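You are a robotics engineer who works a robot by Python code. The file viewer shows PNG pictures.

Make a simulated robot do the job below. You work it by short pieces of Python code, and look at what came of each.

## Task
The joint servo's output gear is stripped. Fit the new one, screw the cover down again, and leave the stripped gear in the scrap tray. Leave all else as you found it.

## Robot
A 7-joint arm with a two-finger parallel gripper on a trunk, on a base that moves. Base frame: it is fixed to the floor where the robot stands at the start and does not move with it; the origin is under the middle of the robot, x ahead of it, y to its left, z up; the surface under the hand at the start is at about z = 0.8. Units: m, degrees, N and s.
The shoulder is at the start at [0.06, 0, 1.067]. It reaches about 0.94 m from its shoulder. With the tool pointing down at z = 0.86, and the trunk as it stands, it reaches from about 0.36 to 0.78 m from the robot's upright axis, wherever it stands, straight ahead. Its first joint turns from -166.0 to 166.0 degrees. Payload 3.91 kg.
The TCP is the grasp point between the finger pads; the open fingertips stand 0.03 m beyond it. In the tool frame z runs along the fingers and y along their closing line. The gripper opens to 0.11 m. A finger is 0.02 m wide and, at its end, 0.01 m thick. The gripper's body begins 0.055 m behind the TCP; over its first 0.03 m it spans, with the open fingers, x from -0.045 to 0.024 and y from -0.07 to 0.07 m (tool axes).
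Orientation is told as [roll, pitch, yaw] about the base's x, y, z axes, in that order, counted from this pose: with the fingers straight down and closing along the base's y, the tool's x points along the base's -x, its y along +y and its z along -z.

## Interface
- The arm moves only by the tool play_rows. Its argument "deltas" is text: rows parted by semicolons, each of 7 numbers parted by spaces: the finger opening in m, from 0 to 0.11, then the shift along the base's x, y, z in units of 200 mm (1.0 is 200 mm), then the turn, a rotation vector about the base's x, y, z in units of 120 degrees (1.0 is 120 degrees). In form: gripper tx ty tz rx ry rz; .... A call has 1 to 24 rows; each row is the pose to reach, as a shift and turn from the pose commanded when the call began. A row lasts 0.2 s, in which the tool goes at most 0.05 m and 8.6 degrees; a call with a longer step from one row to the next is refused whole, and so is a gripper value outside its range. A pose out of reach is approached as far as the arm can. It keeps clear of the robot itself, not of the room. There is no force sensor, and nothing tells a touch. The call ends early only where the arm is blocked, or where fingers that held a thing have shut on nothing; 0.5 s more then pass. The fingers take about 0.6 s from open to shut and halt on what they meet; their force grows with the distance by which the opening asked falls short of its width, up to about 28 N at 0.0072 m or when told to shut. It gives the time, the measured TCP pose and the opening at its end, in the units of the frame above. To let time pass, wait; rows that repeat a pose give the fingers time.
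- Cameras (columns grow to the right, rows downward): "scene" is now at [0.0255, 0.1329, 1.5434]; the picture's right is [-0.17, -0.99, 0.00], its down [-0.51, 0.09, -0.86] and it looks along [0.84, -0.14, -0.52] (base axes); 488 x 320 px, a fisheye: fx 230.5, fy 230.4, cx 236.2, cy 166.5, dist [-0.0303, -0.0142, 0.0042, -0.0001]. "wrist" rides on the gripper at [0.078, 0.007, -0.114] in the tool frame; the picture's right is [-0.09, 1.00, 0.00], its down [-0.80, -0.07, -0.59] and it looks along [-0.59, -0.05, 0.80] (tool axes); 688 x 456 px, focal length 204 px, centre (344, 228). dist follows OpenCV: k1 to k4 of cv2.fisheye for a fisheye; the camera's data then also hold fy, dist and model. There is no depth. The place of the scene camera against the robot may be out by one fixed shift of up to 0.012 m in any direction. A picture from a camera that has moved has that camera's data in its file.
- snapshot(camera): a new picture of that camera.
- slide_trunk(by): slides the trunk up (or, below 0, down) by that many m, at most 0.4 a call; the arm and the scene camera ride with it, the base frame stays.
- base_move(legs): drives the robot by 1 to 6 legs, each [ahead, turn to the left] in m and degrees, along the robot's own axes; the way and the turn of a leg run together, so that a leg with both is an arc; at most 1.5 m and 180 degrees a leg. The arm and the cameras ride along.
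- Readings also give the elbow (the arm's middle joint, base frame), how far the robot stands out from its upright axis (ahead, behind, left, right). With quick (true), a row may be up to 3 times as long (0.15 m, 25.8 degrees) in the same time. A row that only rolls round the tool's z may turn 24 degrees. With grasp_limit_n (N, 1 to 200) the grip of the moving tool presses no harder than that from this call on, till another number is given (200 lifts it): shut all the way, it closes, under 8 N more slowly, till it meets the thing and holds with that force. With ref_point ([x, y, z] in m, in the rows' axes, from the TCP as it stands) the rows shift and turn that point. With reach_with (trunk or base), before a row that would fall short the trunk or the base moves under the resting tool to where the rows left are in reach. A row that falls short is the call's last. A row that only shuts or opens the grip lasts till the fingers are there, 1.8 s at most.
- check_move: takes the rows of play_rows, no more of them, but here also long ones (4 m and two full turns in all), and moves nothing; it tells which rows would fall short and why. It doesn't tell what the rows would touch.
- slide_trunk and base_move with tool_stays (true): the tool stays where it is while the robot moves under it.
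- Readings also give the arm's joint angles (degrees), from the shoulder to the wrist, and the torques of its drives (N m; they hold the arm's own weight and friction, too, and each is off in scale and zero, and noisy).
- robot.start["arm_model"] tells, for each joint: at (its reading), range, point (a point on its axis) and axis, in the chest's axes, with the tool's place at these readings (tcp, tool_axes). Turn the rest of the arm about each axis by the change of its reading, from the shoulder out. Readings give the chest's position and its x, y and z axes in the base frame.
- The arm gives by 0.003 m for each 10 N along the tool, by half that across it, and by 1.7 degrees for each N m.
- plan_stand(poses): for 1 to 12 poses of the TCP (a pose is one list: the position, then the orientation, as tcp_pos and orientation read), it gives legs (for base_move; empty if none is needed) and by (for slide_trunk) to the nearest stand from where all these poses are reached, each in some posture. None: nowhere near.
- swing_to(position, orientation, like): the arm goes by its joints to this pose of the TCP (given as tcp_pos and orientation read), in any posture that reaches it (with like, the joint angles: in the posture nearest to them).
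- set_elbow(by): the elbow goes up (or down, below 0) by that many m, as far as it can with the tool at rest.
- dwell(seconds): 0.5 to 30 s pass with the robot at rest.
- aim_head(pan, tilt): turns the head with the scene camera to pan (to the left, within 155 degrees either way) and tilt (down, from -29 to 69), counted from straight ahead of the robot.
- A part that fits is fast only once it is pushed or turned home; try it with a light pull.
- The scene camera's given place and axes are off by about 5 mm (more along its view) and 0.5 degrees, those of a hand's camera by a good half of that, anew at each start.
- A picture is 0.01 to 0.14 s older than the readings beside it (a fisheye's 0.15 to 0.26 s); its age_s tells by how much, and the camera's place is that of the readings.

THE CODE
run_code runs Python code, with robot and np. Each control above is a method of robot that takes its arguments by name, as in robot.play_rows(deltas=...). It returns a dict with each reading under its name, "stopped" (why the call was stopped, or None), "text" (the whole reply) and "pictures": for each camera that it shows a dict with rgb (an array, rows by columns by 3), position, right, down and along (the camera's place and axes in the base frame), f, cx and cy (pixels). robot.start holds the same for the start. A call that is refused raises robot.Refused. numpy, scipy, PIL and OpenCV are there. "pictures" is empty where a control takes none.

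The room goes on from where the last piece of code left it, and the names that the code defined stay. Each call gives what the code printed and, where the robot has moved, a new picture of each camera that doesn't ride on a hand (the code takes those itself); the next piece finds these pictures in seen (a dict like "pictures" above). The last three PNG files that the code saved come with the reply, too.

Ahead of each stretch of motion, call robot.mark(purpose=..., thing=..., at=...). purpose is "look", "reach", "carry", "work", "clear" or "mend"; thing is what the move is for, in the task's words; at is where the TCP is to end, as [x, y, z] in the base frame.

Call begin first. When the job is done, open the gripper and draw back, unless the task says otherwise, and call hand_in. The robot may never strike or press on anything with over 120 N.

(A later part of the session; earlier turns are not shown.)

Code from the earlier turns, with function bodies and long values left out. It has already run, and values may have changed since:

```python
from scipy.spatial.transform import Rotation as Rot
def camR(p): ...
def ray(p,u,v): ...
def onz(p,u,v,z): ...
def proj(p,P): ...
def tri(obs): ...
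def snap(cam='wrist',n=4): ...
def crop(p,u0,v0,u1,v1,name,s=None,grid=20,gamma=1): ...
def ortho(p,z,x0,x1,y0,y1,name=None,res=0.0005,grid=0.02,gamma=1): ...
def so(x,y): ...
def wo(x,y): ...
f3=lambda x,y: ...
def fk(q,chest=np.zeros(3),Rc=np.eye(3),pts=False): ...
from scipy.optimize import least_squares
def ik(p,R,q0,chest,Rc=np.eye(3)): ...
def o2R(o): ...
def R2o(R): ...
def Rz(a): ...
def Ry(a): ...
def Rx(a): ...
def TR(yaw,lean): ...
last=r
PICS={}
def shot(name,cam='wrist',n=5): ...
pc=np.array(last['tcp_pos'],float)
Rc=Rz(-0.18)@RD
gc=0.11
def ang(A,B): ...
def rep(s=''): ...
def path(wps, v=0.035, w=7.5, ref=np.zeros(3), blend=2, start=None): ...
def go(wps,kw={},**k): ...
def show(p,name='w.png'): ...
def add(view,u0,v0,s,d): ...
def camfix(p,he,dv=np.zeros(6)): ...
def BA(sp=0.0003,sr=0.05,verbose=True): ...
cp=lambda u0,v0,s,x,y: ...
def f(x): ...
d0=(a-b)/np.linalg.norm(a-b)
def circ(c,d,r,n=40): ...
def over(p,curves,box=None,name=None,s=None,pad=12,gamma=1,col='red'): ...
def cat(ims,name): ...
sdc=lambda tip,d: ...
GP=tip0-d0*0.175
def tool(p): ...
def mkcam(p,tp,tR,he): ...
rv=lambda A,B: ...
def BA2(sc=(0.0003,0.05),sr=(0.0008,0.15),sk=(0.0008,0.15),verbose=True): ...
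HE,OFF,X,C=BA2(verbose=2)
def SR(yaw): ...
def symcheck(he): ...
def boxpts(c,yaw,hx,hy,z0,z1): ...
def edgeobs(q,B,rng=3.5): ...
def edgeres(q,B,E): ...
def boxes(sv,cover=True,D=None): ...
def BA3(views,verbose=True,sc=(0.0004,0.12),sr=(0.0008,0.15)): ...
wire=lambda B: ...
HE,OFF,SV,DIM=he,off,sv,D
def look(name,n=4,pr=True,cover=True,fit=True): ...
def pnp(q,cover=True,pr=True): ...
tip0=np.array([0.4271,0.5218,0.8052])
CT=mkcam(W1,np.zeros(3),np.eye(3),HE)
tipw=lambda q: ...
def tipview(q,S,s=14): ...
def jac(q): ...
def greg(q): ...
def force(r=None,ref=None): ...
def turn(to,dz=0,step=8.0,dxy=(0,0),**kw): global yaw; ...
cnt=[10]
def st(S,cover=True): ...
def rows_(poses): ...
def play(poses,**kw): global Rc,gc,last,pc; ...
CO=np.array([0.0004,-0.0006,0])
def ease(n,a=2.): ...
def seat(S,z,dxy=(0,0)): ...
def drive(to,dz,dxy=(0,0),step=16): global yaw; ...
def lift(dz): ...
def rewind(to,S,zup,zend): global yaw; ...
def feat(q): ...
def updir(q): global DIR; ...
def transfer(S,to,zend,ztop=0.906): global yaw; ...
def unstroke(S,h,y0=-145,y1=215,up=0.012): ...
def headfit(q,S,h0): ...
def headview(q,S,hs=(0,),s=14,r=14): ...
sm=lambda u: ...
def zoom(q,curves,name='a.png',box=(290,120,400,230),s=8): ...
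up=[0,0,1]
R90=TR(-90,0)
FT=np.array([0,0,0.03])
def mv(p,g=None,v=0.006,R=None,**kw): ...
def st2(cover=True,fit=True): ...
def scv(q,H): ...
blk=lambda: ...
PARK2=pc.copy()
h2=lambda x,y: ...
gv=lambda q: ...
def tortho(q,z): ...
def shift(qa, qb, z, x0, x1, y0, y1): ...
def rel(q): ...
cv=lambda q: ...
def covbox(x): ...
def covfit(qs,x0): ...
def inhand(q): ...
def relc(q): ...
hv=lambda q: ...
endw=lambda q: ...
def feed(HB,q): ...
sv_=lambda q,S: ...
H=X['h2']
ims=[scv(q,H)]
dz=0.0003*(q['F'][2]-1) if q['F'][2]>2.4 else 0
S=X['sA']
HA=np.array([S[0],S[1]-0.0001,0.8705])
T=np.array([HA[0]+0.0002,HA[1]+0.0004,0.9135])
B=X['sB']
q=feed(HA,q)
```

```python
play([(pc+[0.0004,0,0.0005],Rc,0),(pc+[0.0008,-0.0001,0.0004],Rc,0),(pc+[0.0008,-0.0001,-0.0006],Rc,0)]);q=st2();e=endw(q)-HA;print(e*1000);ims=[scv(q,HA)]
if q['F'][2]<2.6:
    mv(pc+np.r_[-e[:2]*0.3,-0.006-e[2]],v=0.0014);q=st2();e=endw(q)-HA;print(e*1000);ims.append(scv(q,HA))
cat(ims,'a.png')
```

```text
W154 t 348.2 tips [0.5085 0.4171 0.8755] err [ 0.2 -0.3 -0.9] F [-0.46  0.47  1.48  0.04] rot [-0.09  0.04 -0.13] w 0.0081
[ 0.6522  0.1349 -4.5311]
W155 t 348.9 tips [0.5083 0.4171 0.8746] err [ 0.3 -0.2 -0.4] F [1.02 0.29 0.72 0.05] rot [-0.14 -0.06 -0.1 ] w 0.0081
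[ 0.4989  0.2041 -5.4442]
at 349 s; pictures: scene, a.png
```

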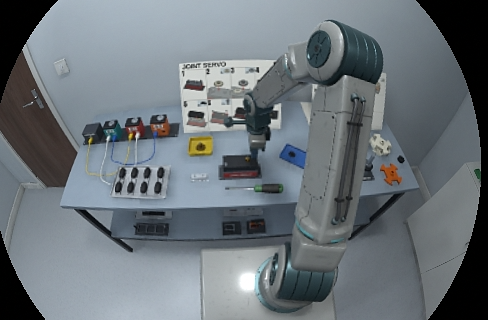

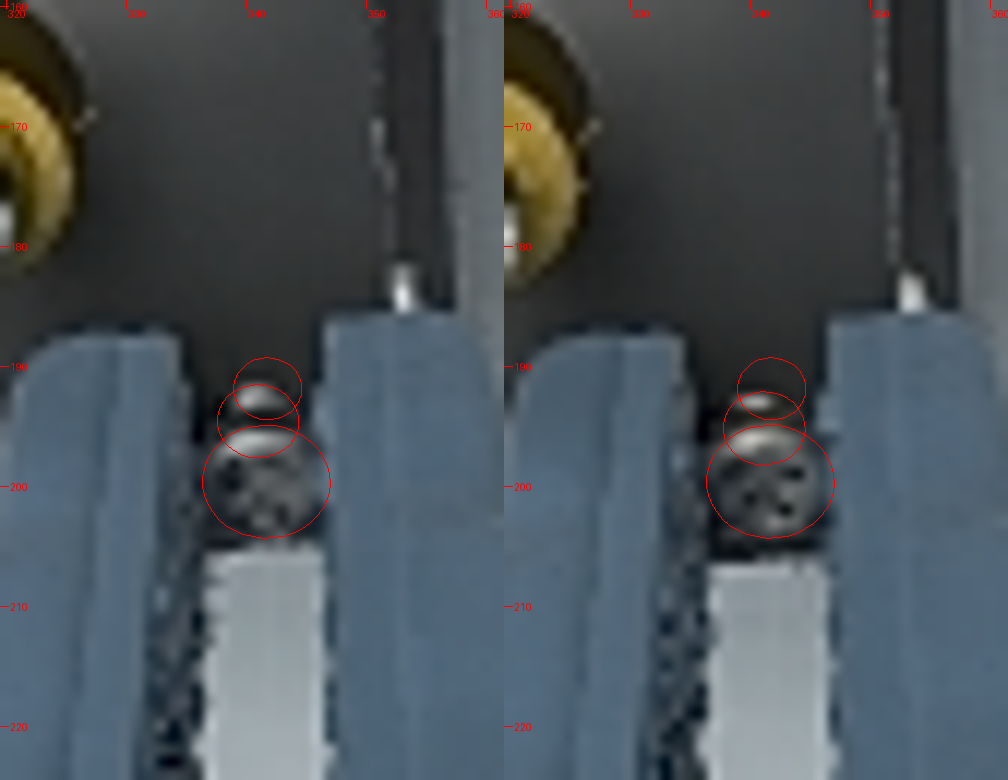

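```python
robot.mark(purpose='clear',thing='right cover screw',at=list(pc+[0,0,0.015]))
play([(pc,Rc,0.02)]);q=st2();print(headfit(q,S,0))
robot.mark(purpose='reach',thing='screwdriver',at=list(GP))
play(path([(pc+[0,-0.002,0.016],R90,0.022,0.012),([0.492,0.375,0.92],TR(-93,0),0.04,0.022),([0.47,0.345,0.895],TR(-95,4),0.05,0.022)]))
q=st2();QA=q
go([([0.43,0.322,0.885],TR(-96,30),0.056),([0.397,0.315,0.858],TR(-96,64),0.058)])
q=st2();QB=q
cat([ortho(QA,S[2]+0.003,S[0]-.012,S[0]+.012,S[1]-.012,S[1]+.012,res=0.00004,grid=0.005),over(q,[circ(X[k]+[0,0,0.004],[0,0,1],0.0045) for k in ('sA','sB')],s=8)],'a.png')
tip1=tip0+[-0.0068,0.0003,0];d1=Rz(1.75)@d0
cat([over(c,sdc(tip1,d1),s=4) for c in (C['W151'],QA,QB,C['W127'])],'b.png')
```

```text
W156 t 349.5 tips [0.5084 0.4172 0.8744] err [ 0.4 -0.2 -0.5] F [ 0.39  0.14  0.43 -0.01] rot [-0.2  -0.12 -0.08] w 0.0204
(np.float64(4.3), 127)
W157 t 351.6 tips [0.4704 0.3469 0.8649] err [ 0.3 -0.2 -0.1] F [ 0.51  1.03 -1.06  0.06] rot [-0.2  -0.07 -0.13] w 0.0513
 t 354.1 tcp [0.3961, 0.3159, 0.8583] [0.3, 64.0, -95.7] w 0.0574 err mm [-0.9  0.9  0.3] deg [-0.01 -0.13  0.03] q [83.2, 69.0, 53.2, 123.9, 3.6, 43.6, 55.8] tau [0.45, -17.58, 7.31, 0.17, 0.59, 0.53, 0.0]
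W158 t 354.1 tips [0.3987 0.3424 0.8455] err [-1.1  0.6  0.6] F [0.05 0.21 0.45 0.02] rot [-0.1  -0.09 -0.23] w 0.0574
at 354 s; pictures: scene, a.png, b.png
```

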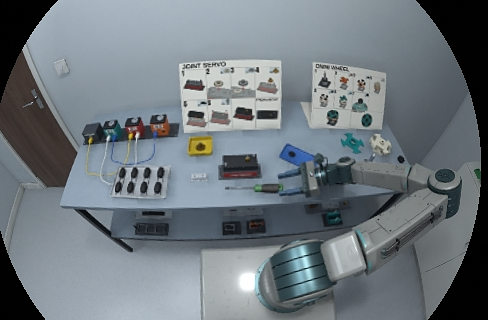

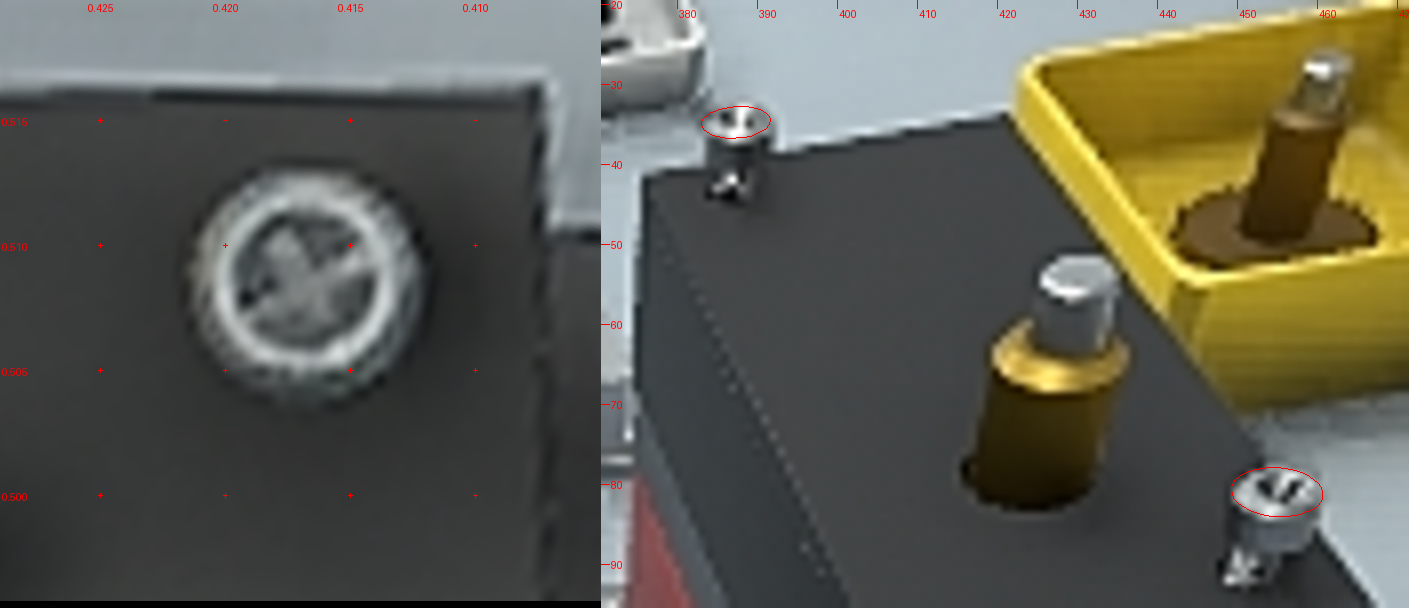

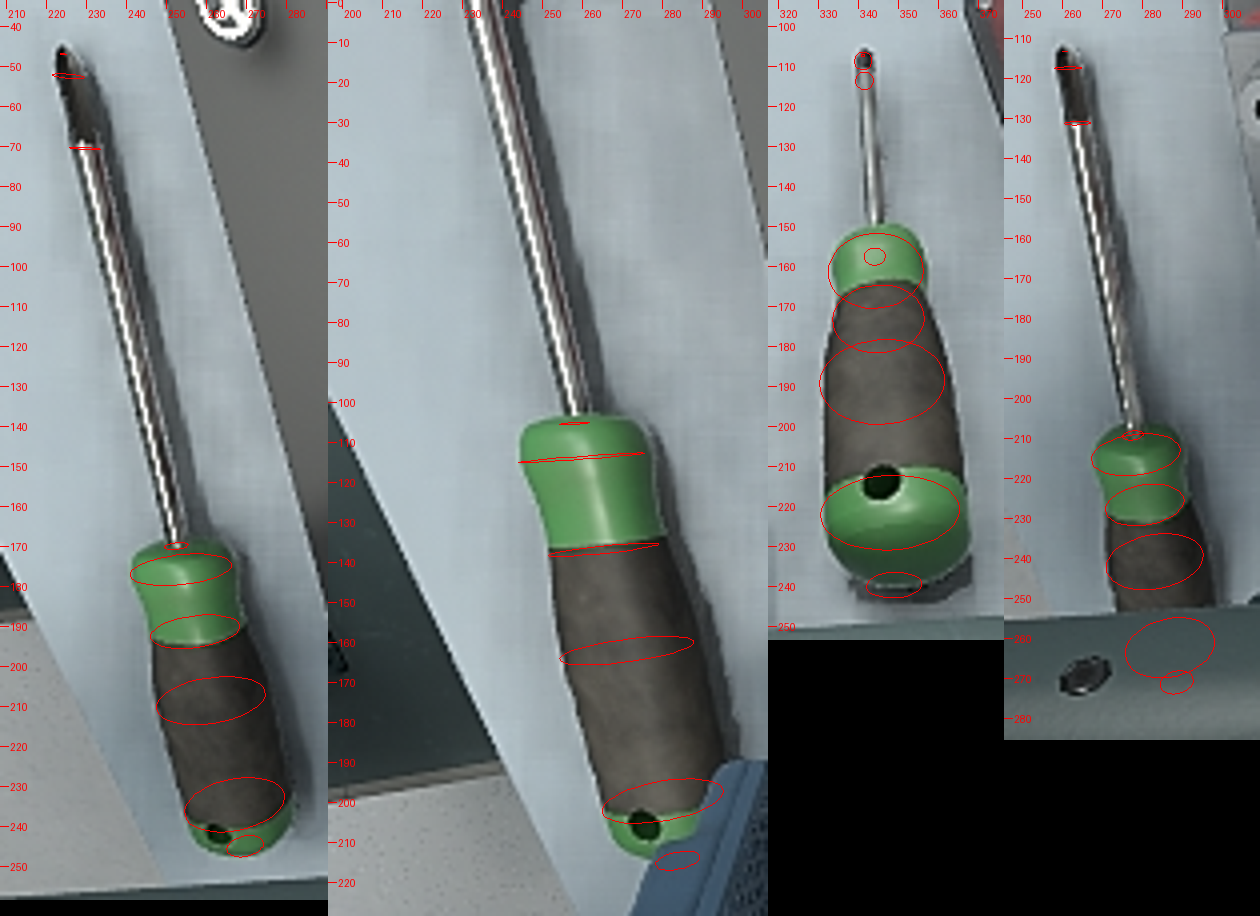

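```python
tip1=tip1+[0.0002,0.0008,0];d1=Rz(2.0)@d0
GP=tip1-d1*0.174;GP[2]=0.8242;GP[0]+=0.0008;GR=TR(-95.6,66)
go([(GP+[-0.001,-0.008,0.011],GR,0.05,0.02),(GP,GR,0.046,0.008)]);q=st2();c5=q
f5=feat(q);print(f5,feat(C['W5']))
assert abs(f5-feat(C['W5'])).max()<5
play([(pc,Rc,0)],grasp_limit_n=200);q=st2();print(feat(q),last['elbow'])
TIP=c5['tR'].T@(tip1-c5['tp']);DIR=c5['tR'].T@d1;print(TIP,DIR)
cat([over(c5,sdc(tip1,d1),box=(300,90,390,255),s=6),over(q,sdc(tipw(q),q['tR']@DIR),box=(300,90,390,255),s=6),over(C['W6'],sdc(tipw(C['W6']),C['W6']['tR']@DIR),box=(300,90,390,255),s=6)],'a.png')
```

```text
t 355.6 tcp [0.4045, 0.3494, 0.8235] [0.2, 65.8, -95.4] w 0.0461 err mm [ 0.2 -0.7 -0.7] deg [-0.21 -0.06  0.02] q [78.3, 75.1, 50.6, 123.1, 3.3, 38.6, 54.0] tau [0.21, -17.84, 7.05, 1.15, 0.46, 0.58, -0.06]
W159 t 355.6 tips [0.4068 0.377  0.8114] err [-0.2 -0.4 -0.6] F [-0.17  0.02  0.84 -0.1 ] rot [-0.26  0.11 -0.04] w 0.0461
[166.68 228.54] [167.95 229.03]
W160 t 356.2 tips [0.4067 0.3768 0.8113] err [-0.3 -0.6 -0.7] F [0.59 0.03 0.18 0.12] rot [-0.35  0.14 -0.04] w 0.0328
[166.19 227.95] [0.1703, 0.0153, 1.1405]
[ 0.0546 -0.0007  0.1662] [ 0.3534 -0.0002  0.9355]
at 356 s; pictures: scene, a.png
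```

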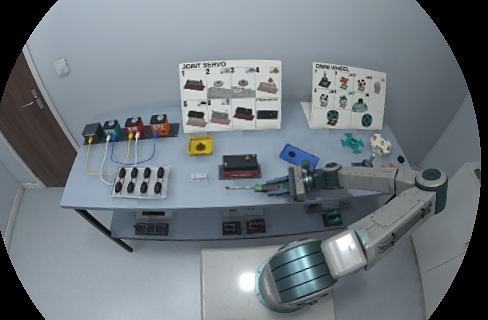

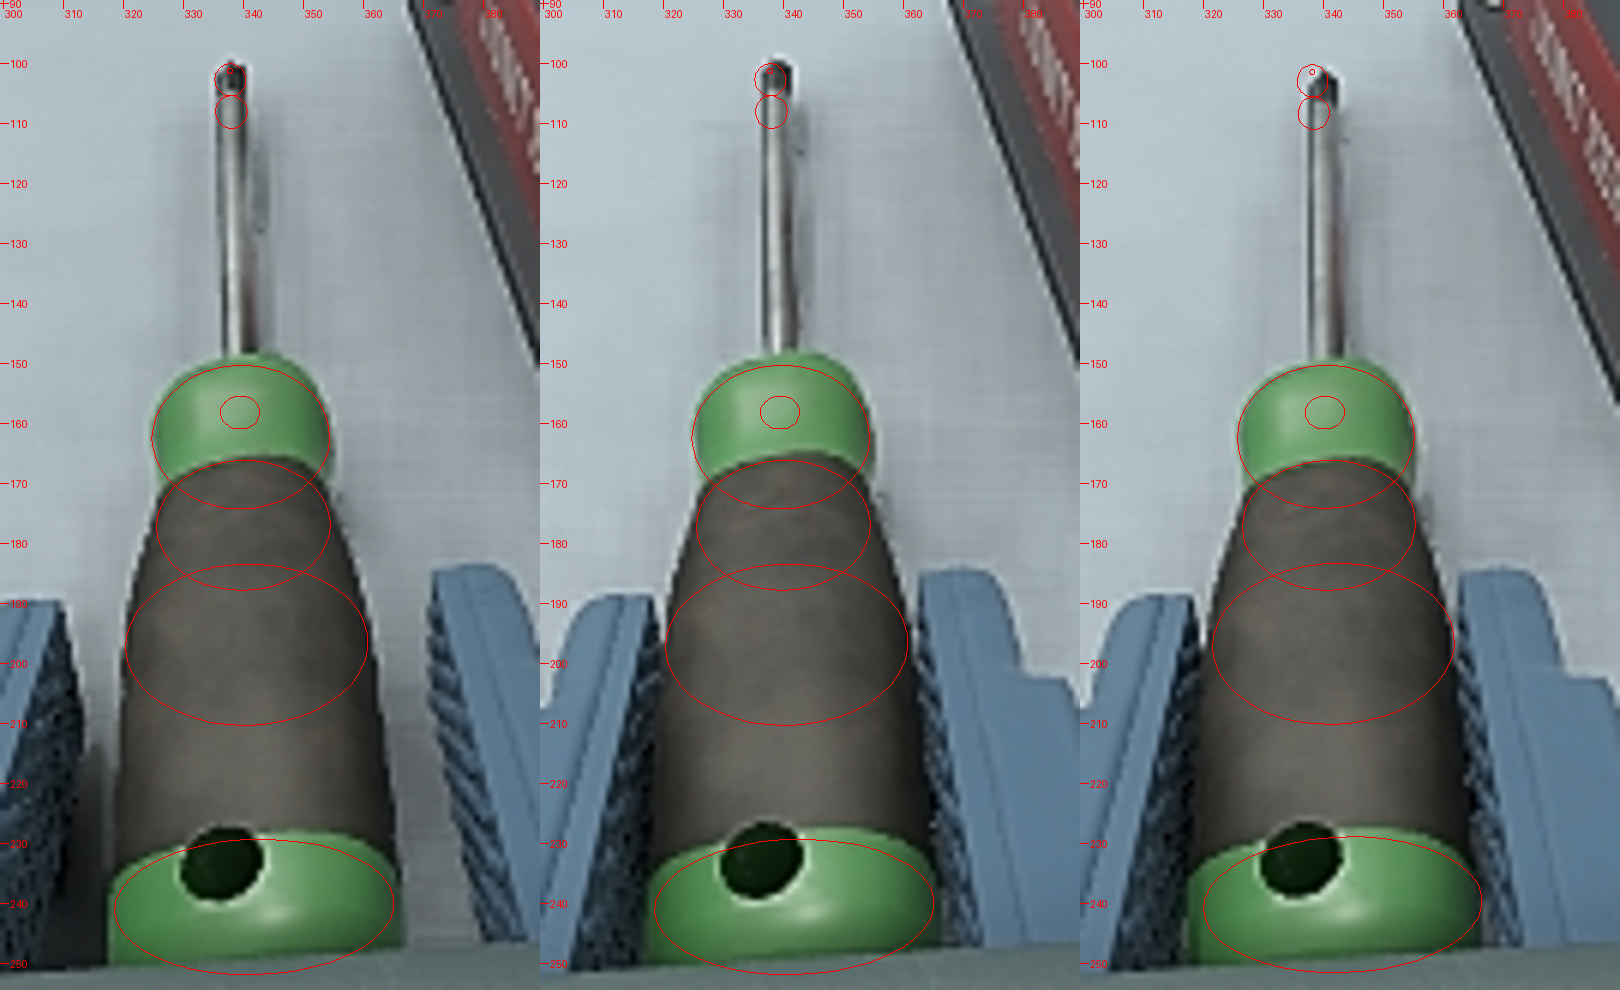

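```python
TIP=np.array([0.0553,0.0,0.1660]);DIR=np.array([0.355,0,0.935]);DIR/=np.linalg.norm(DIR)
S=X['sB'];tg=S+CO+[0.0004,0,0.004+0.005]
robot.mark(purpose='carry',thing='screwdriver to the left cover screw',at=list(tg-SR(208)@TIP))
t0=pc+Rc@TIP
play(path([(t0+[0,0,0.025],TR(-95.6,62),0,0.012)],ref=TIP,blend=1))
t0=pc+Rc@TIP;P=[];lean=-np.degrees(np.arcsin(DIR[0]));kk=np.linspace(-.1,.1,11)
for s in ease(24,3.0):
    y=-95.6+(208+95.6)*np.mean(np.clip((s+kk*min(1,(1-s)*5)-0.16)/0.84,0,1));l=62+(lean-62)*np.mean(np.clip((s+kk*min(1,s*5))/0.32,0,1))
    t=t0+(tg-t0)*sm((s-0.3)/0.55);t[2]=t0[2]+(0.908-t0[2])*sm(s/0.34)+(tg[2]-0.908)*sm((s-0.75)/0.25)
    R=TR(y,l);P.append((t-R@TIP,R,0))
ck=robot.check_move(deltas=rows_(P))['text'];print(ck,ang(P[-1][1],SR(208)))
assert ck.startswith('every')
play(P,quick=True);yaw=208;rep();q=st(S);print(feat(q),last['elbow'],headfit(q,S,0),headfit(q,X['sA'],0))
cat([tipview(q,S+[0,0,0.004]),over(q,sdc(tipw(q),q['tR']@DIR),box=(312,85,372,250),s=6,gamma=0.7)],'a.png')
```

```text
every row is in reach 2.7567704038282687e-14
 t 362.4 tcp [0.4821, 0.52, 1.0566] [0.0, -20.6, -151.9] w 0.0328 err mm [-0.5  0.2 -1.1] deg [ 0.09 -0.17  0.1 ] q [17.0, 34.3, 53.5, 96.3, -24.2, 84.7, -164.9] tau [-0.22, -18.09, 4.66, -6.5, 0.02, 0.43, -0.04]
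W161 t 362.4 yaw 208 tip-S [ 1.3 -0.2  7.7] cmd-S [ 0.8 -0.6  9. ] F [-0.22  0.09 -0.44 -0.06] rot [ 0.02 -0.16  0.09] w 0.0328 j7 -164.9
[165.89 227.47] [0.2954, 0.3344, 1.3655] (np.float64(1.7), 85) (np.float64(3.7), 138)
at 362 s; pictures: scene, a.png
```

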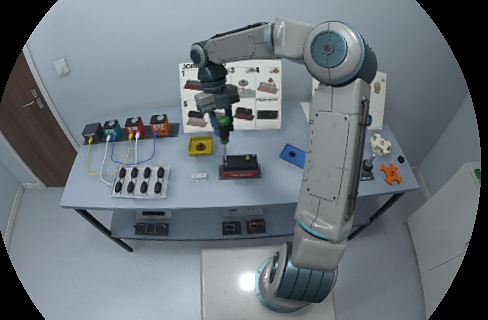

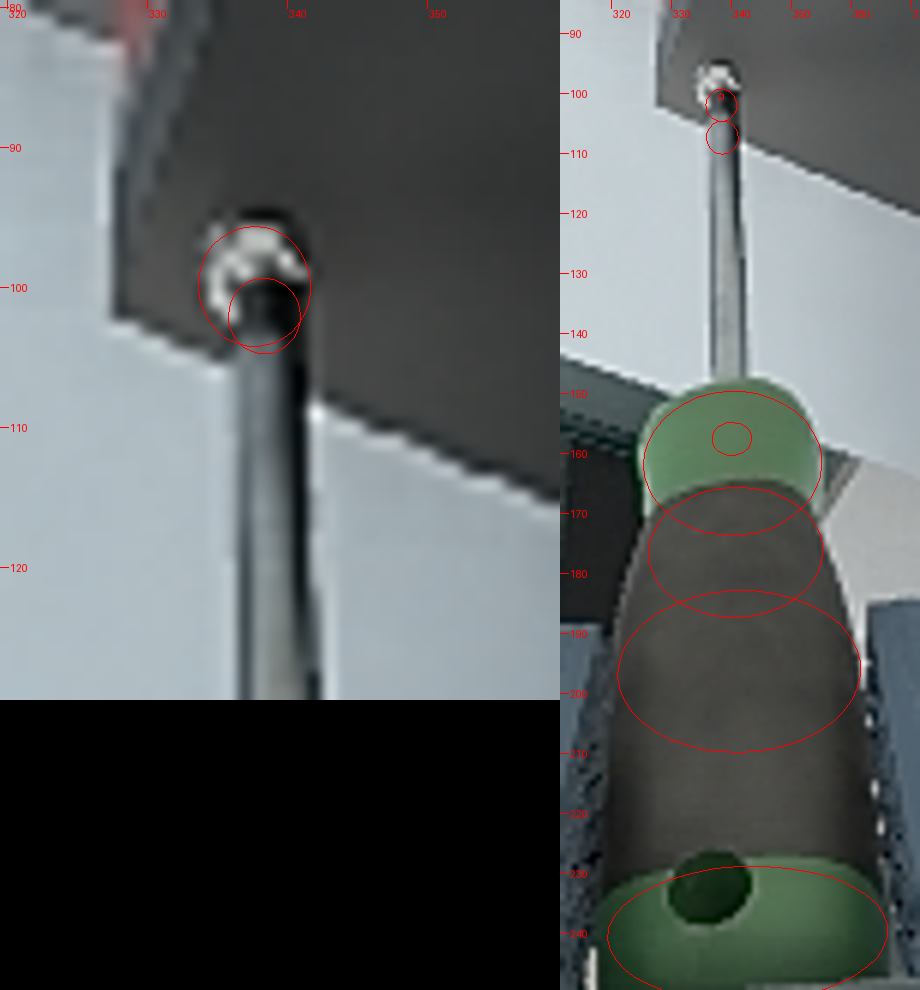

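```python
robot.mark(purpose='work',thing='left cover screw',at=list(S-SR(-145)@TIP))
seat(S,0.004-0.0046,(-0.0009,0.0001));q=st(S);ims=[tipview(q,S+[0,0,0.004],10)]
assert 3<q['F'][2]<12
drive(118,-0.0002,(0.0004,0.0002),step=10);q=st(S);ims.append(tipview(q,S+[0,0,0.004],10));assert abs(q['F'][3])<0.15
drive(-20,-0.0003);q=st(S);assert abs(q['F'][3])<0.15
drive(-146,-0.0003);q=st(S);ims.append(tipview(q,S+[0,0,0.0032],10));assert abs(q['F'][3])<0.15
lift(0.015);q=st(S);ims.append(tipview(q,S+[0,0,0.0032],10));print(headfit(q,S,0),feat(q));cat(ims,'a.png')
```

```text
W162 t 363.1 yaw 208 tip-S [-0.6 -0.4  2.8] cmd-S [-0.1 -0.5 -0.6] F [-1.22  0.68  8.13  0.05] rot [ 0.18  0.08 -0.05] w 0.0328 j7 -164.7
W163 t 365.4 yaw 118 tip-S [0.1 1.3 1.9] cmd-S [ 0.3 -0.3 -0.8] F [0.18 1.19 8.63 0.03] rot [ 0.46 -0.15  0.21] w 0.0328 j7 -107.5
W164 t 367.8 yaw -20 tip-S [ 1.6 -1.6  1.6] cmd-S [ 0.3 -0.3 -1.1] F [ 0.31 -1.18  7.24 -0.03] rot [-0.1  -0.51  0.  ] w 0.0327 j7 67.7
W165 t 370.0 yaw -146 tip-S [-1.1 -0.4  1.6] cmd-S [ 0.3 -0.3 -1.4] F [-0.87  0.31  8.18 -0.01] rot [0.16 0.27 0.01] w 0.0327 j7 166.7
W166 t 371.1 yaw -146 tip-S [ 0.5  0.1 12.7] cmd-S [ 0.3 -0.3 13.6] F [-0.09  0.08  0.18 -0.01] rot [ 0.03 -0.03 -0.1 ] w 0.0327 j7 167.0
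(np.float64(1.9), 118) [165.52 226.85]
at 371 s; pictures: scene, a.png
```

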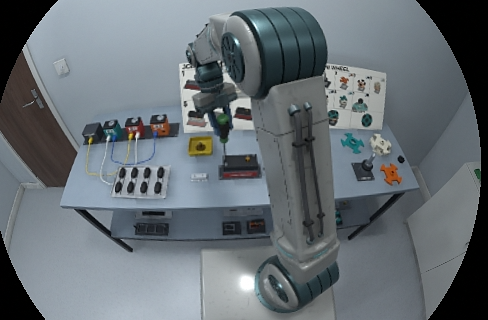

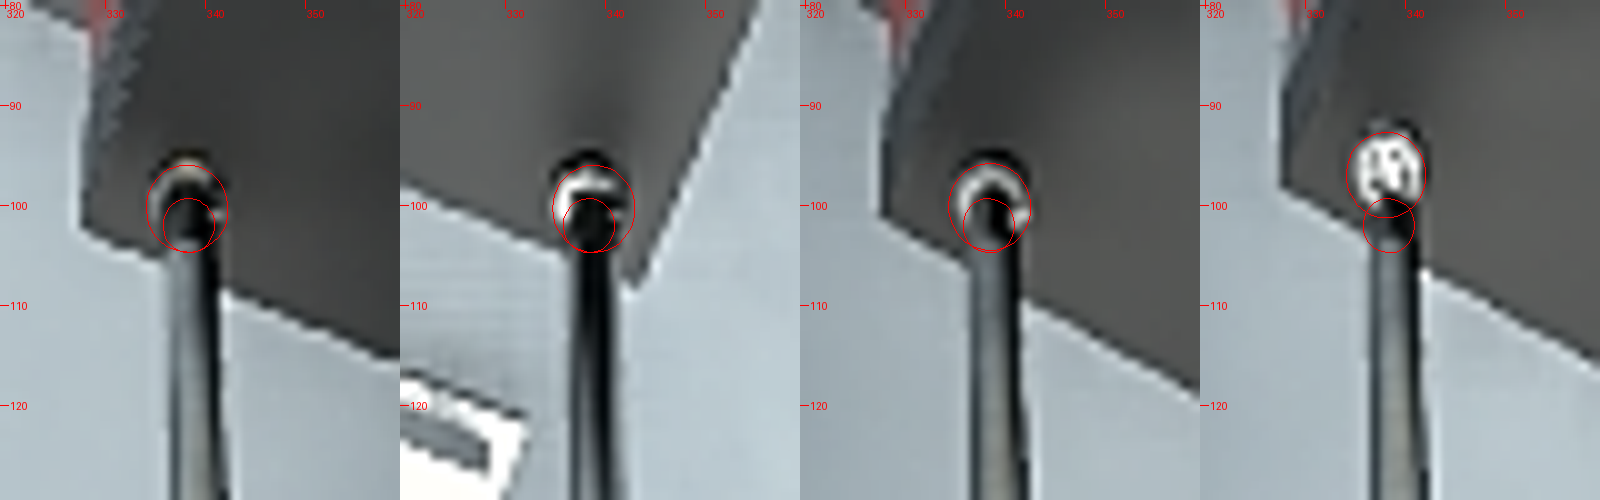

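```python
ex=lambda:np.array([DIR[2],0,-DIR[0]])
TIP=TIP+0.0012*ex()+0.0005*DIR
TOT={'B':354,'A':0}
def updir(q):
    global DIR
    # choose the axis so that the butt ring falls where it is seen
    def f(x):
        d=np.array([x[0],-0.002,np.sqrt(1-x[0]**2)]);p=TIP-d*0.189+0.0158*np.array([d[2],0,-d[0]]);return [proj(CT,p)[1]-feat(q)[1]-0.3]
    x=least_squares(f,[DIR[0]]).x[0];DIR=np.array([x,TIP[1]/0.17,np.sqrt(1-x*x)]);DIR/=np.linalg.norm(DIR)
def uptip(qs,S,k=0.6):
    global TIP
    e=np.mean([q['tR'].T@np.r_[(S-tipw(q))[:2],0] for q in qs],0);TIP=TIP+k*e+DIR*0.0002
def instroke(key,h,y0,y1,rw=True):
    S=X['s'+key];ims=[]
    if rw: rewind(y0,S,h+0.008,h+0.0035)
    q=st(S);e=(tipw(q)-S)[:2];ims.append(tipview(q,S+[0,0,h],10));assert np.linalg.norm(e)<0.0035
    seat(S,h-0.0050,-e*0.6);q1=st(S);ims.append(tipview(q1,S+[0,0,h],10));assert 3<q1['F'][2]<15
    dh=0.0008*(y1-y0)/360;drive(y1,dh,e*0.6);TOT[key]+=y0-y1;q2=st(S);ims.append(tipview(q2,S+[0,0,h+dh],10));cat(ims,'a.png');return q1,q2
for h in (0.0033,0.0025,0.0017):
    updir(q);print('TIP',TIP,'DIR',DIR)
    qs=instroke('B',h,214,-146);assert abs(qs[1]['F'][3])<0.15
    lift(0.015);q=st(S);print(headfit(q,S,0),feat(q),last['elbow']);uptip(qs,S)
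```

```text
TIP [0.0566 0.     0.166 ] DIR [0.3548 0.     0.9349]
W167 t 376.4 yaw 214 tip-S [ 0.9 -2.   6.4] cmd-S [ 0.4 -0.6  6.8] F [ 0.   -0.08  0.6   0.06] rot [-0.25  0.   -0.11] w 0.0328 j7 -172.7
W168 t 377.3 yaw 214 tip-S [-0.5 -0.5  1.3] cmd-S [-0.1  0.6 -1.7] F [-0.1  -0.4   8.41 -0.03] rot [-0.45 -0.09 -0.17] w 0.0328 j7 -168.6
W169 t 382.5 yaw -146 tip-S [-1.1 -0.5  0.3] cmd-S [ 0.4 -0.6 -2.5] F [-1.04  0.38  8.86  0.04] rot [0.24 0.39 0.12] w 0.0327 j7 169.5
W170 t 383.6 yaw -146 tip-S [ 0.4 -0.7 12.3] cmd-S [ 0.4 -0.6 12.5] F [ 0.11 -0.05 -0.74 -0.03] rot [ 0.17 -0.04  0.09] w 0.0327 j7 169.6
(np.float64(1.2), 115) [164.5  226.09] [0.2429, 0.4383, 1.3976]
TIP [ 0.0572 -0.      0.166 ] DIR [ 0.3548 -0.      0.9349]
W171 t 388.9 yaw 214 tip-S [ 0.4 -1.3  5. ] cmd-S [ 0.4 -0.6  6. ] F [ 0.15 -0.07 -0.55  0.01] rot [-0.14  0.11  0.11] w 0.0327 j7 -171.6
W172 t 390.0 yaw 214 tip-S [-1.3 -0.9  0.4] cmd-S [ 0.1  0.2 -2.5] F [-0.92 -0.14  8.86  0.02] rot [-0.31  0.3  -0.05] w 0.0327 j7 -168.0
W173 t 395.2 yaw -146 tip-S [-1.   0.1  0.3] cmd-S [ 0.4 -0.6 -3.3] F [-1.28  0.28  8.6   0.02] rot [0.17 0.2  0.29] w 0.0323 j7 169.9
W174 t 396.2 yaw -146 tip-S [ 1.2 -1.  11.6] cmd-S [ 0.4 -0.6 11.7] F [ 0.13 -0.02 -0.69 -0.04] rot [ 0.13 -0.25 -0.  ] w 0.0323 j7 169.9
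(np.float64(0.5), 142) [163.71 225.27] [0.2458, 0.4369, 1.3991]
TIP [0.0579 0.0002 0.166 ] DIR [0.3553 0.001  0.9347]
W175 t 401.4 yaw 214 tip-S [ 1.  -1.   4.3] cmd-S [ 0.4 -0.6  5.2] F [ 0.27  0.   -0.1  -0.01] rot [-0.14 -0.07  0.04] w 0.0323 j7 -169.8
W176 t 402.2 yaw 214 tip-S [-1.3 -0.5 -0.2] cmd-S [-0.2 -0.  -3.3] F [-0.27  0.37 13.46  0.01] rot [-0.18 -0.08 -0.15] w 0.0323 j7 -167.1
W177 t 407.4 yaw -146 tip-S [-1.  -0.3 -1. ] cmd-S [ 0.4 -0.6 -4.1] F [-1.41  0.76 11.37  0.03] rot [-0.04  0.39  0.36] w 0.0323 j7 169.9
W178 t 408.2 yaw -146 tip-S [ 0.9 -1.5  9.7] cmd-S [ 0.4 -0.6 10.9] F [ 0.16 -0.07 -0.42 -0.01] rot [-0.09 -0.14 -0.16] w 0.0323 j7 170.2
(np.float64(-0.1), 106) [163.01 224.48] [0.2452, 0.4372, 1.3999]
at 408 s; pictures: scene, a.png
```

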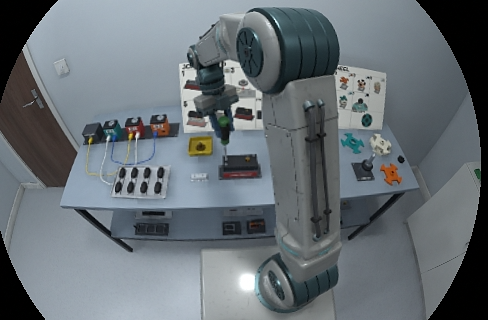

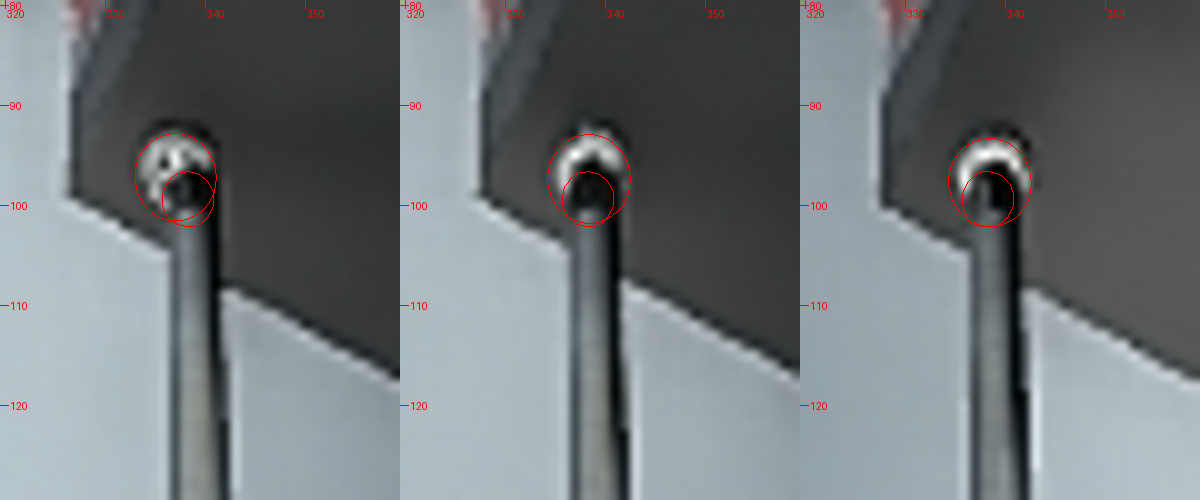

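```python
def holeu(q):
    a=q['rgb'][...,1].astype(float);v=int(round(feat(q)[1]));w=np.clip((0.7-a[v+5:v+9,324:352]/np.median(a[v+14:v+18,328:350]))/0.25,0,1);return round(float((w*np.arange(324,352)).sum()/w.sum()),2)
print([(v,holeu(C[v])) for v in ('W9','W11','W12','W49','W52','W78','W161','W178')])
BHOLE=holeu(q)
updir(q);S=X['sA']
robot.mark(purpose='carry',thing='screwdriver to the right cover screw',at=list(S-SR(199)@TIP))
transfer(S,199,0.0095);q=st(S);print(headfit(q,S,0),'B',headfit(q,X['sB'],0))
cat([tipview(q,S+[0,0,0.004]),headview(q,X['sB'],(0,0.004))],'a.png')
```

```text
[('W9', 336.34), ('W11', 336.42), ('W12', 336.81), ('W49', 339.63), ('W52', 339.49), ('W78', 339.02), ('W161', 336.34), ('W178', 336.9)]
W179 t 413.6 yaw 199 tip-S [-0.5 -1.8  8.6] cmd-S [ 0.4 -0.6  9.5] F [0.05 0.02 0.77 0.05] rot [-0.33  0.12  0.06] w 0.0323 j7 -172.9
(np.float64(4.0), 93) B (np.float64(0.1), 131)
at 414 s; pictures: scene, a.png
```

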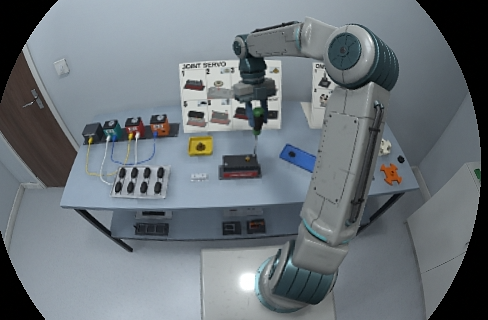

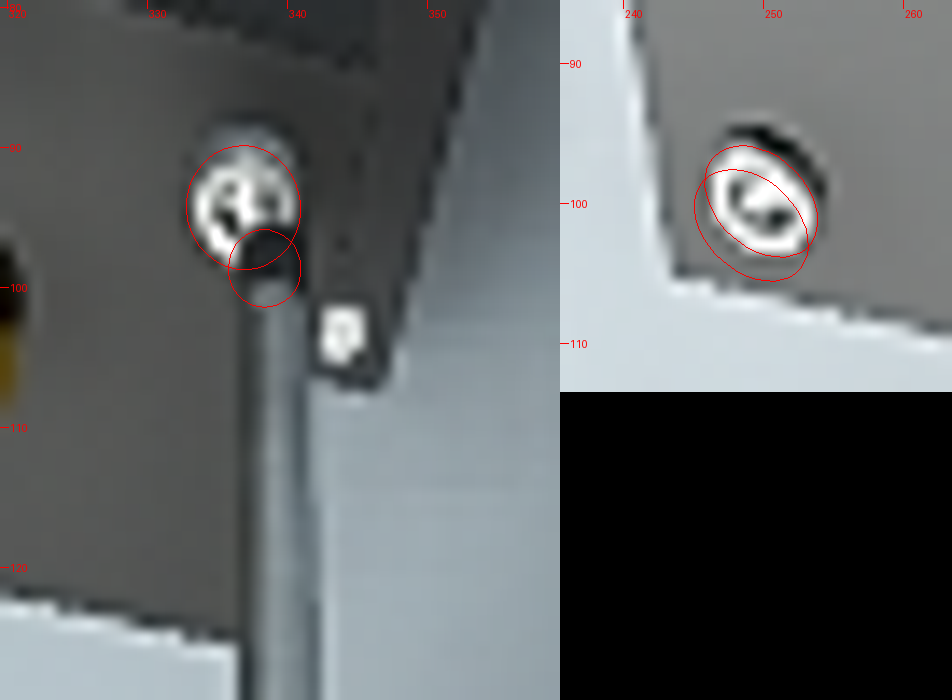

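```python
robot.mark(purpose='work',thing='right cover screw',at=list(S-SR(-160)@TIP))
TIP=TIP+0.0006*ex();e=(tipw(q)-S-[0.0003,0,0])[:2];print(e)
t0=pc+Rc@TIP;print(robot.check_move(deltas=rows_([(t0-[0,0,0.01]-SR(y)@TIP,SR(y),0) for y in np.linspace(199,-163,24)]))['text'])
seat(S,0.004-0.0046,-e*0.7);q1=q=st(S);ims=[tipview(q,S+[0,0,0.004],10)]
assert 3<q['F'][2]<13
drive(109,-0.0002,(S+CO+[0,0.0003,0]-pc-Rc@TIP)[:2],step=10);q=st(S);ims.append(tipview(q,S+[0,0,0.004],10));assert abs(q['F'][3])<0.15
drive(-160,-0.0006);q2=q=st(S);ims.append(tipview(q,S+[0,0,0.0032],10));assert abs(q['F'][3])<0.15
TOT['A']=359
lift(0.015);q=st(S);ims.append(tipview(q,S+[0,0,0.0032],10));print(headfit(q,S,0),'B',headfit(q,X['sB'],0),feat(q));cat(ims,'a.png');uptip([q1,q2],S,0.4)
```

```text
[-0.0003 -0.0016]
every row is in reach
W180 t 414.4 yaw 199 tip-S [-0.9  0.   1.8] cmd-S [ 1.1  0.7 -0.6] F [-0.21  0.65  8.5   0.01] rot [-0.29  0.15 -0.03] w 0.0323 j7 -168.9
W181 t 416.9 yaw 109 tip-S [0.5 0.8 2.1] cmd-S [ 0.4 -0.3 -0.8] F [-0.04  1.13  8.57  0.08] rot [ 0.32 -0.04  0.23] w 0.0323 j7 -110.4
W182 t 421.0 yaw -160 tip-S [-0.5 -0.4  1.7] cmd-S [ 0.4 -0.3 -1.4] F [-1.08  0.79  8.54 -0.01] rot [-0.05  0.14  0.19] w 0.0323 j7 167.4
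W183 t 422.0 yaw -160 tip-S [ 0.8 -1.  13.3] cmd-S [ 0.4 -0.3 13.6] F [ 0.06 -0.1  -1.01  0.03] rot [-0.24 -0.21  0.13] w 0.0323 j7 167.6
(np.float64(2.4), 126) B (np.float64(0.8), 134) [161.91 223.41]
at 422 s; pictures: scene, a.png
```

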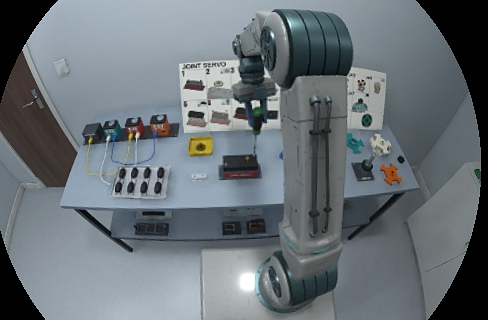

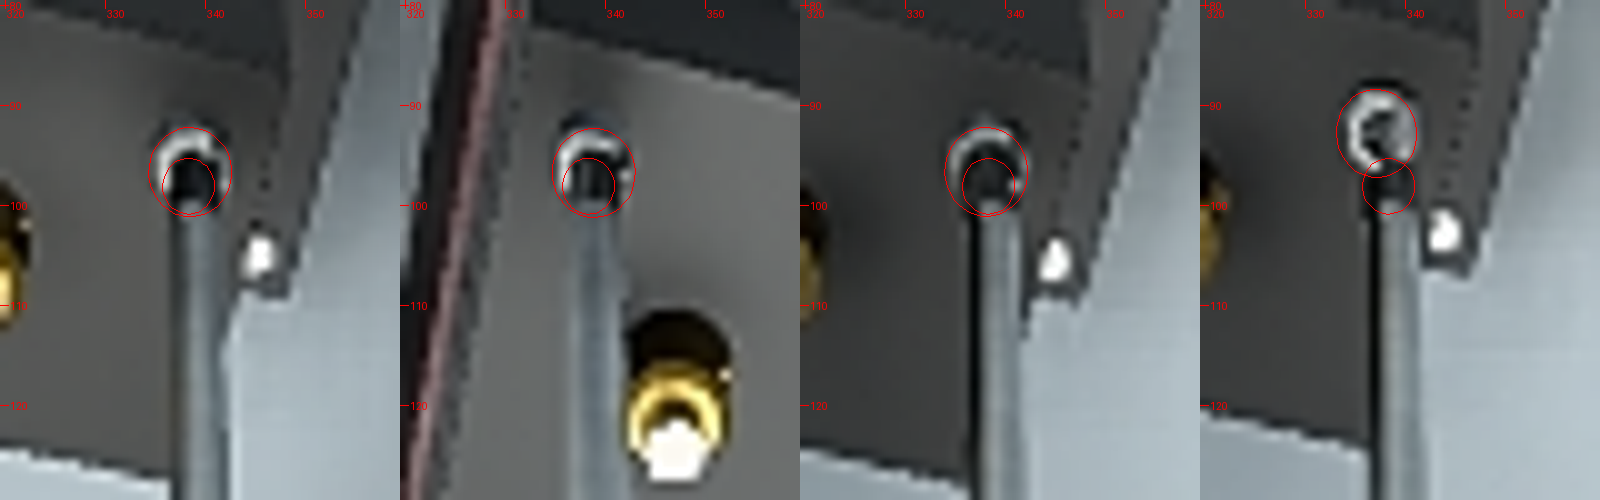

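```python
def canreach(y):
    t0=pc+Rc@TIP;return robot.check_move(deltas=rows_([(t0-[0,0,0.005]-SR(a)@TIP,SR(a),0) for a in np.linspace(yaw,y,24)]))['text']
CO=np.array([0.0002,-0.0002,0])
for h in (0.0034,0.0026,0.0018):
    updir(q);ck=canreach(200);print('TIP',TIP,'DIR',DIR,ck);assert ck.startswith('every')
    qs=instroke('A',h,199,-161);assert abs(qs[1]['F'][3])<0.15
    lift(0.015);q=st(S);print(headfit(q,S,0),'B',headfit(q,X['sB'],0),feat(q),holeu(q));uptip(qs,S,0.5)
```

```text
TIP [0.0596 0.0004 0.1658] DIR [0.3561 0.0023 0.9344] every row is in reach
W184 t 427.3 yaw 199 tip-S [-0.2 -1.1  5.6] cmd-S [ 0.2 -0.2  6.9] F [-0.03  0.17  1.61 -0.04] rot [-0.02  0.11 -0.03] w 0.0323 j7 -167.7
W185 t 428.2 yaw 199 tip-S [-1.2 -0.6  1.5] cmd-S [ 0.3  0.4 -1.6] F [-0.62 -0.19 11.6   0.02] rot [-0.24  0.16 -0.06] w 0.0323 j7 -167.2
W186 t 433.4 yaw -161 tip-S [-0.6 -0.5  1.2] cmd-S [ 0.2 -0.2 -2.4] F [-1.29  0.42  9.93  0.03] rot [0.22 0.07 0.07] w 0.0322 j7 168.4
W187 t 434.4 yaw -161 tip-S [ 1.7 -0.2 12.5] cmd-S [ 0.2 -0.2 12.6] F [ 0.19  0.16 -0.16 -0.01] rot [ 0.14 -0.23  0.02] w 0.0322 j7 168.5
(np.float64(1.0), 96) B (np.float64(-0.0), 131) [161.24 222.56] 337.14
TIP [0.0601 0.0003 0.1658] DIR [0.3556 0.0016 0.9346] every row is in reach
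W188 t 439.6 yaw 199 tip-S [ 0.2 -0.5  5. ] cmd-S [ 0.2 -0.2  6.1] F [0.03 0.03 0.68 0.05] rot [-0.16 -0.07 -0.21] w 0.0322 j7 -168.3
W189 t 440.5 yaw 199 tip-S [-0.7 -0.4  1.2] cmd-S [ 0.1  0.1 -2.4] F [-0.77  0.32  9.16  0.06] rot [-0.14  0.12 -0.03] w 0.0322 j7 -165.9
W190 t 445.6 yaw -161 tip-S [-0.2  0.  -0.1] cmd-S [ 0.2 -0.2 -3.2] F [-0.48  1.01 10.96 -0.08] rot [0.13 0.28 0.11] w 0.0319 j7 168.9
W191 t 446.6 yaw -161 tip-S [-1.  -0.6 10.5] cmd-S [ 0.2 -0.2 11.8] F [ 0.1   0.07 -0.08 -0.01] rot [-0.1   0.15  0.09] w 0.0319 j7 169.0
(np.float64(0.5), 120) B (np.float64(0.3), 141) [160.73 221.57] 337.53
TIP [0.0604 0.0002 0.1659] DIR [0.3533 0.0014 0.9355] every row is in reach
W192 t 451.8 yaw 199 tip-S [ 0.2 -1.1  4.3] cmd-S [ 0.2 -0.2  5.3] F [ 0.1  -0.01 -0.64 -0.03] rot [-0.09  0.   -0.2 ] w 0.0319 j7 -169.8
W193 t 452.9 yaw 199 tip-S [-0.7 -0.3  0.5] cmd-S [ 0.1  0.4 -3.2] F [-0.66  0.48 11.42 -0.01] rot [-0.08  0.1  -0.14] w 0.0319 j7 -167.0
W194 t 458.1 yaw -161 tip-S [-0.5 -0.1 -0.5] cmd-S [ 0.2 -0.2 -4. ] F [-0.56  0.21 10.76  0.05] rot [0.11 0.21 0.  ] w 0.0318 j7 168.3
W195 t 459.1 yaw -161 tip-S [-0.3 -0.4 10. ] cmd-S [ 0.2 -0.2 11. ] F [-0.12 -0.    0.72 -0.05] rot [ 0.04  0.15 -0.04] w 0.0318 j7 168.2
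(np.float64(-0.0), 125) B (np.float64(0.1), 126) [160.2  220.76] 338.26
at 459 s; pictures: scene, a.png
```

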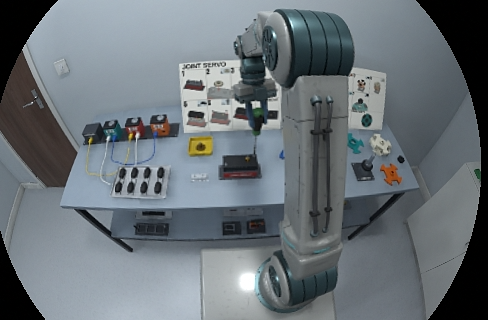

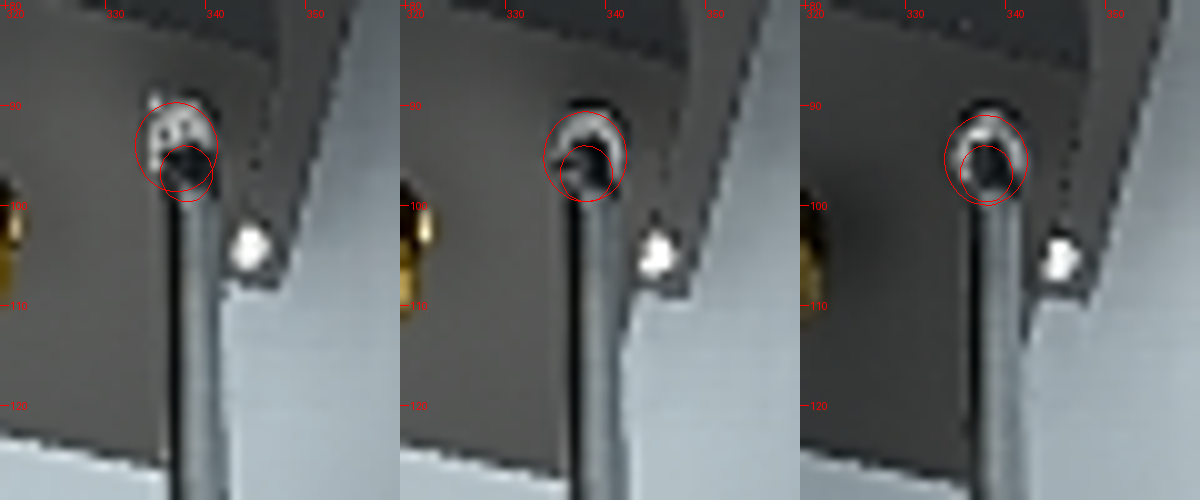

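```python
def pnp2(v):
    p=PICS[v];tp,tR=tool(p);tp=(tp+p['tcp'])/2;tR=Rot.from_matrix([tR,p['R']]).mean().as_matrix()
    mk=lambda x:mkcam(p,tp+x[:3],Rot.from_rotvec(x[3:6]).as_matrix()@tR,HE);B=boxes(SV);E=edgeobs(C[v],B)
    def BB(x):
        b=B[1].copy();c=np.r_[SV[:2],0];b[4:]=(b[4:]-c)@Rz(x[9]).T+c+[x[7],x[8],0];return [B[0],b]
    s=least_squares(lambda x:np.r_[(edgeres(mk(x),BB(x),E)-x[6])/0.4,x[:3]/0.0005,x[3:6]/np.radians(0.07),x[6]/0.2,x[7:9]/0.001,x[9]/0.5],np.zeros(10),x_scale=[.001]*6+[.1,.001,.001,.1],loss='soft_l1')
    return mk(s.x),s.x[7:]
for v in ['W54','W58','W62','W66','W70','W74','W78','W179','W183','W184','W187','W188','W191','W192','W195']:
    c,x=pnp2(v);print(v,(x*[1000,1000,1]).round(2),'B',headfit(c,X['sB'],0)[0],'A',headfit(c,X['sA'],0)[0])
```

```text
W54 [ 0.15  0.1  -0.13] B 4.3 A 1.3
W58 [0.05 0.04 0.02] B 4.2 A 2.4
W62 [0.12 0.11 0.06] B 4.7 A 3.0
W66 [-0.03  0.2  -0.06] B 4.6 A 3.7
W70 [ 0.17 -0.07 -0.04] B 4.2 A 3.9
W74 [ 0.06  0.01 -0.03] B 4.5 A 5.7
W78 [ 0.08  0.2  -0.03] B 4.5 A 4.7
W179 [-0.31  0.23  0.17] B 0.3 A 4.2
W183 [-0.82  0.14  0.33] B 1.8 A 3.5
W184 [-0.22  0.15  0.29] B 0.4 A 1.5
W187 [-0.67  0.48  0.11] B 0.8 A 1.8
W188 [-0.41  0.21  0.17] B 0.6 A 1.1
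W191 [-0.88  0.35  0.2 ] B 1.3 A 1.8
W192 [-0.33  0.11  0.21] B 0.9 A 0.2
W195 [-0.98  0.41  0.14] B 1.2 A 1.4
at 459 s; pictures: none, as the robot has not moved
```

```python
def creep(key,step,ymin,lim=0.13):
    S=X['s'+key];h0=holeu(C['W%d'%cnt[0]])
    while yaw-step>=ymin:
        turn(yaw-step,-0.0008*step/360,step=7);TOT[key]+=step;q=st(S);hu=holeu(q);print('   tot',TOT[key],'tau7',last['joint torques'][6],'hole',hu)
        if abs(q['F'][3])>lim or abs(hu-h0)>0.7 or q['F'][2]>17: return q,True
        h0=hu
    return q,False
updir(q);h=0.0012
rewind(199,S,h+0.008,h+0.0035);q=st(S);e=(tipw(q)-S)[:2];assert np.linalg.norm(e)<0.003
seat(S,h-0.0052,-e*0.5);q=st(S);assert 3<q['F'][2]<15
turn(154,-0.0001,dxy=e*0.5);TOT['A']+=45;q=st(S);assert abs(q['F'][3])<0.13
q,hit=creep('A',21,-162);print(hit)
cat([tipview(q,S),over(q,[],box=(312,85,372,250),s=6,gamma=0.7)],'a.png')
```

```text
W196 t 464.2 yaw 199 tip-S [-0.7 -1.1  4.4] cmd-S [ 0.2 -0.2  4.7] F [-0.04  0.06  0.84 -0.03] rot [-0.08  0.1  -0.21] w 0.0318 j7 -171.2
W197 t 465.1 yaw 199 tip-S [-0.5 -0.4 -0.8] cmd-S [ 0.5  0.3 -4. ] F [-0.4   0.07 10.97  0.01] rot [-0.09  0.19 -0.14] w 0.0318 j7 -167.2
W198 t 466.9 yaw 154 tip-S [-0.2  0.4 -0.8] cmd-S [ 0.2 -0.2 -4.1] F [-0.21  1.17  9.96 -0.01] rot [ 0.16  0.14 -0.01] w 0.0318 j7 -137.0
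W199 t 467.9 yaw 133 tip-S [-0.3  0.4 -1.4] cmd-S [ 0.2 -0.2 -4.1] F [-0.07  0.75 10.5   0.  ] rot [0.26 0.14 0.08] w 0.0318 j7 -123.6
   tot 1505 tau7 0.04 hole 338.44
W200 t 468.9 yaw 112 tip-S [ 0.   0.6 -0.7] cmd-S [ 0.2 -0.2 -4.2] F [-0.19  0.91 10.29  0.  ] rot [ 0.28 -0.16  0.23] w 0.0318 j7 -110.3
   tot 1526 tau7 0.01 hole 338.49
W201 t 469.8 yaw 91 tip-S [ 0.5  0.8 -0.3] cmd-S [ 0.2 -0.2 -4.2] F [ 0.73  1.18 10.61 -0.05] rot [ 0.29 -0.11  0.01] w 0.0318 j7 -96.3
   tot 1547 tau7 0.0 hole 338.51
W202 t 470.8 yaw 70 tip-S [ 1.   0.4 -1.1] cmd-S [ 0.2 -0.2 -4.3] F [ 1.07  0.4   9.41 -0.05] rot [ 0.35 -0.28  0.01] w 0.0318 j7 -80.9
   tot 1568 tau7 0.0 hole 338.51
W203 t 471.9 yaw 49 tip-S [ 1.2  0.2 -0.8] cmd-S [ 0.2 -0.2 -4.3] F [ 0.85  0.75  9.79 -0.04] rot [ 0.16 -0.19 -0.04] w 0.0318 j7 -60.6
   tot 1589 tau7 -0.04 hole 338.42
W204 t 473.0 yaw 28 tip-S [ 1.4 -0.4 -0.7] cmd-S [ 0.2 -0.2 -4.4] F [-0.21  0.   10.19 -0.03] rot [ 0.07 -0.24  0.02] w 0.0317 j7 -33.5
   tot 1610 tau7 -0.04 hole 338.49
W205 t 474.1 yaw 7 tip-S [ 1.7 -0.8 -1.2] cmd-S [ 0.2 -0.2 -4.4] F [-0.24 -0.54  6.86  0.02] rot [-0.31 -0.11  0.27] w 0.0317 j7 2.6
   tot 1631 tau7 0.03 hole 338.54
W206 t 475.1 yaw -14 tip-S [ 1.5 -1.3 -1.2] cmd-S [ 0.2 -0.2 -4.5] F [ 0.08 -0.15  8.02 -0.02] rot [-0.03 -0.04 -0.06] w 0.0317 j7 38.8
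   tot 1652 tau7 -0.01 hole 340.36
True
at 475 s; pictures: scene, a.png
```

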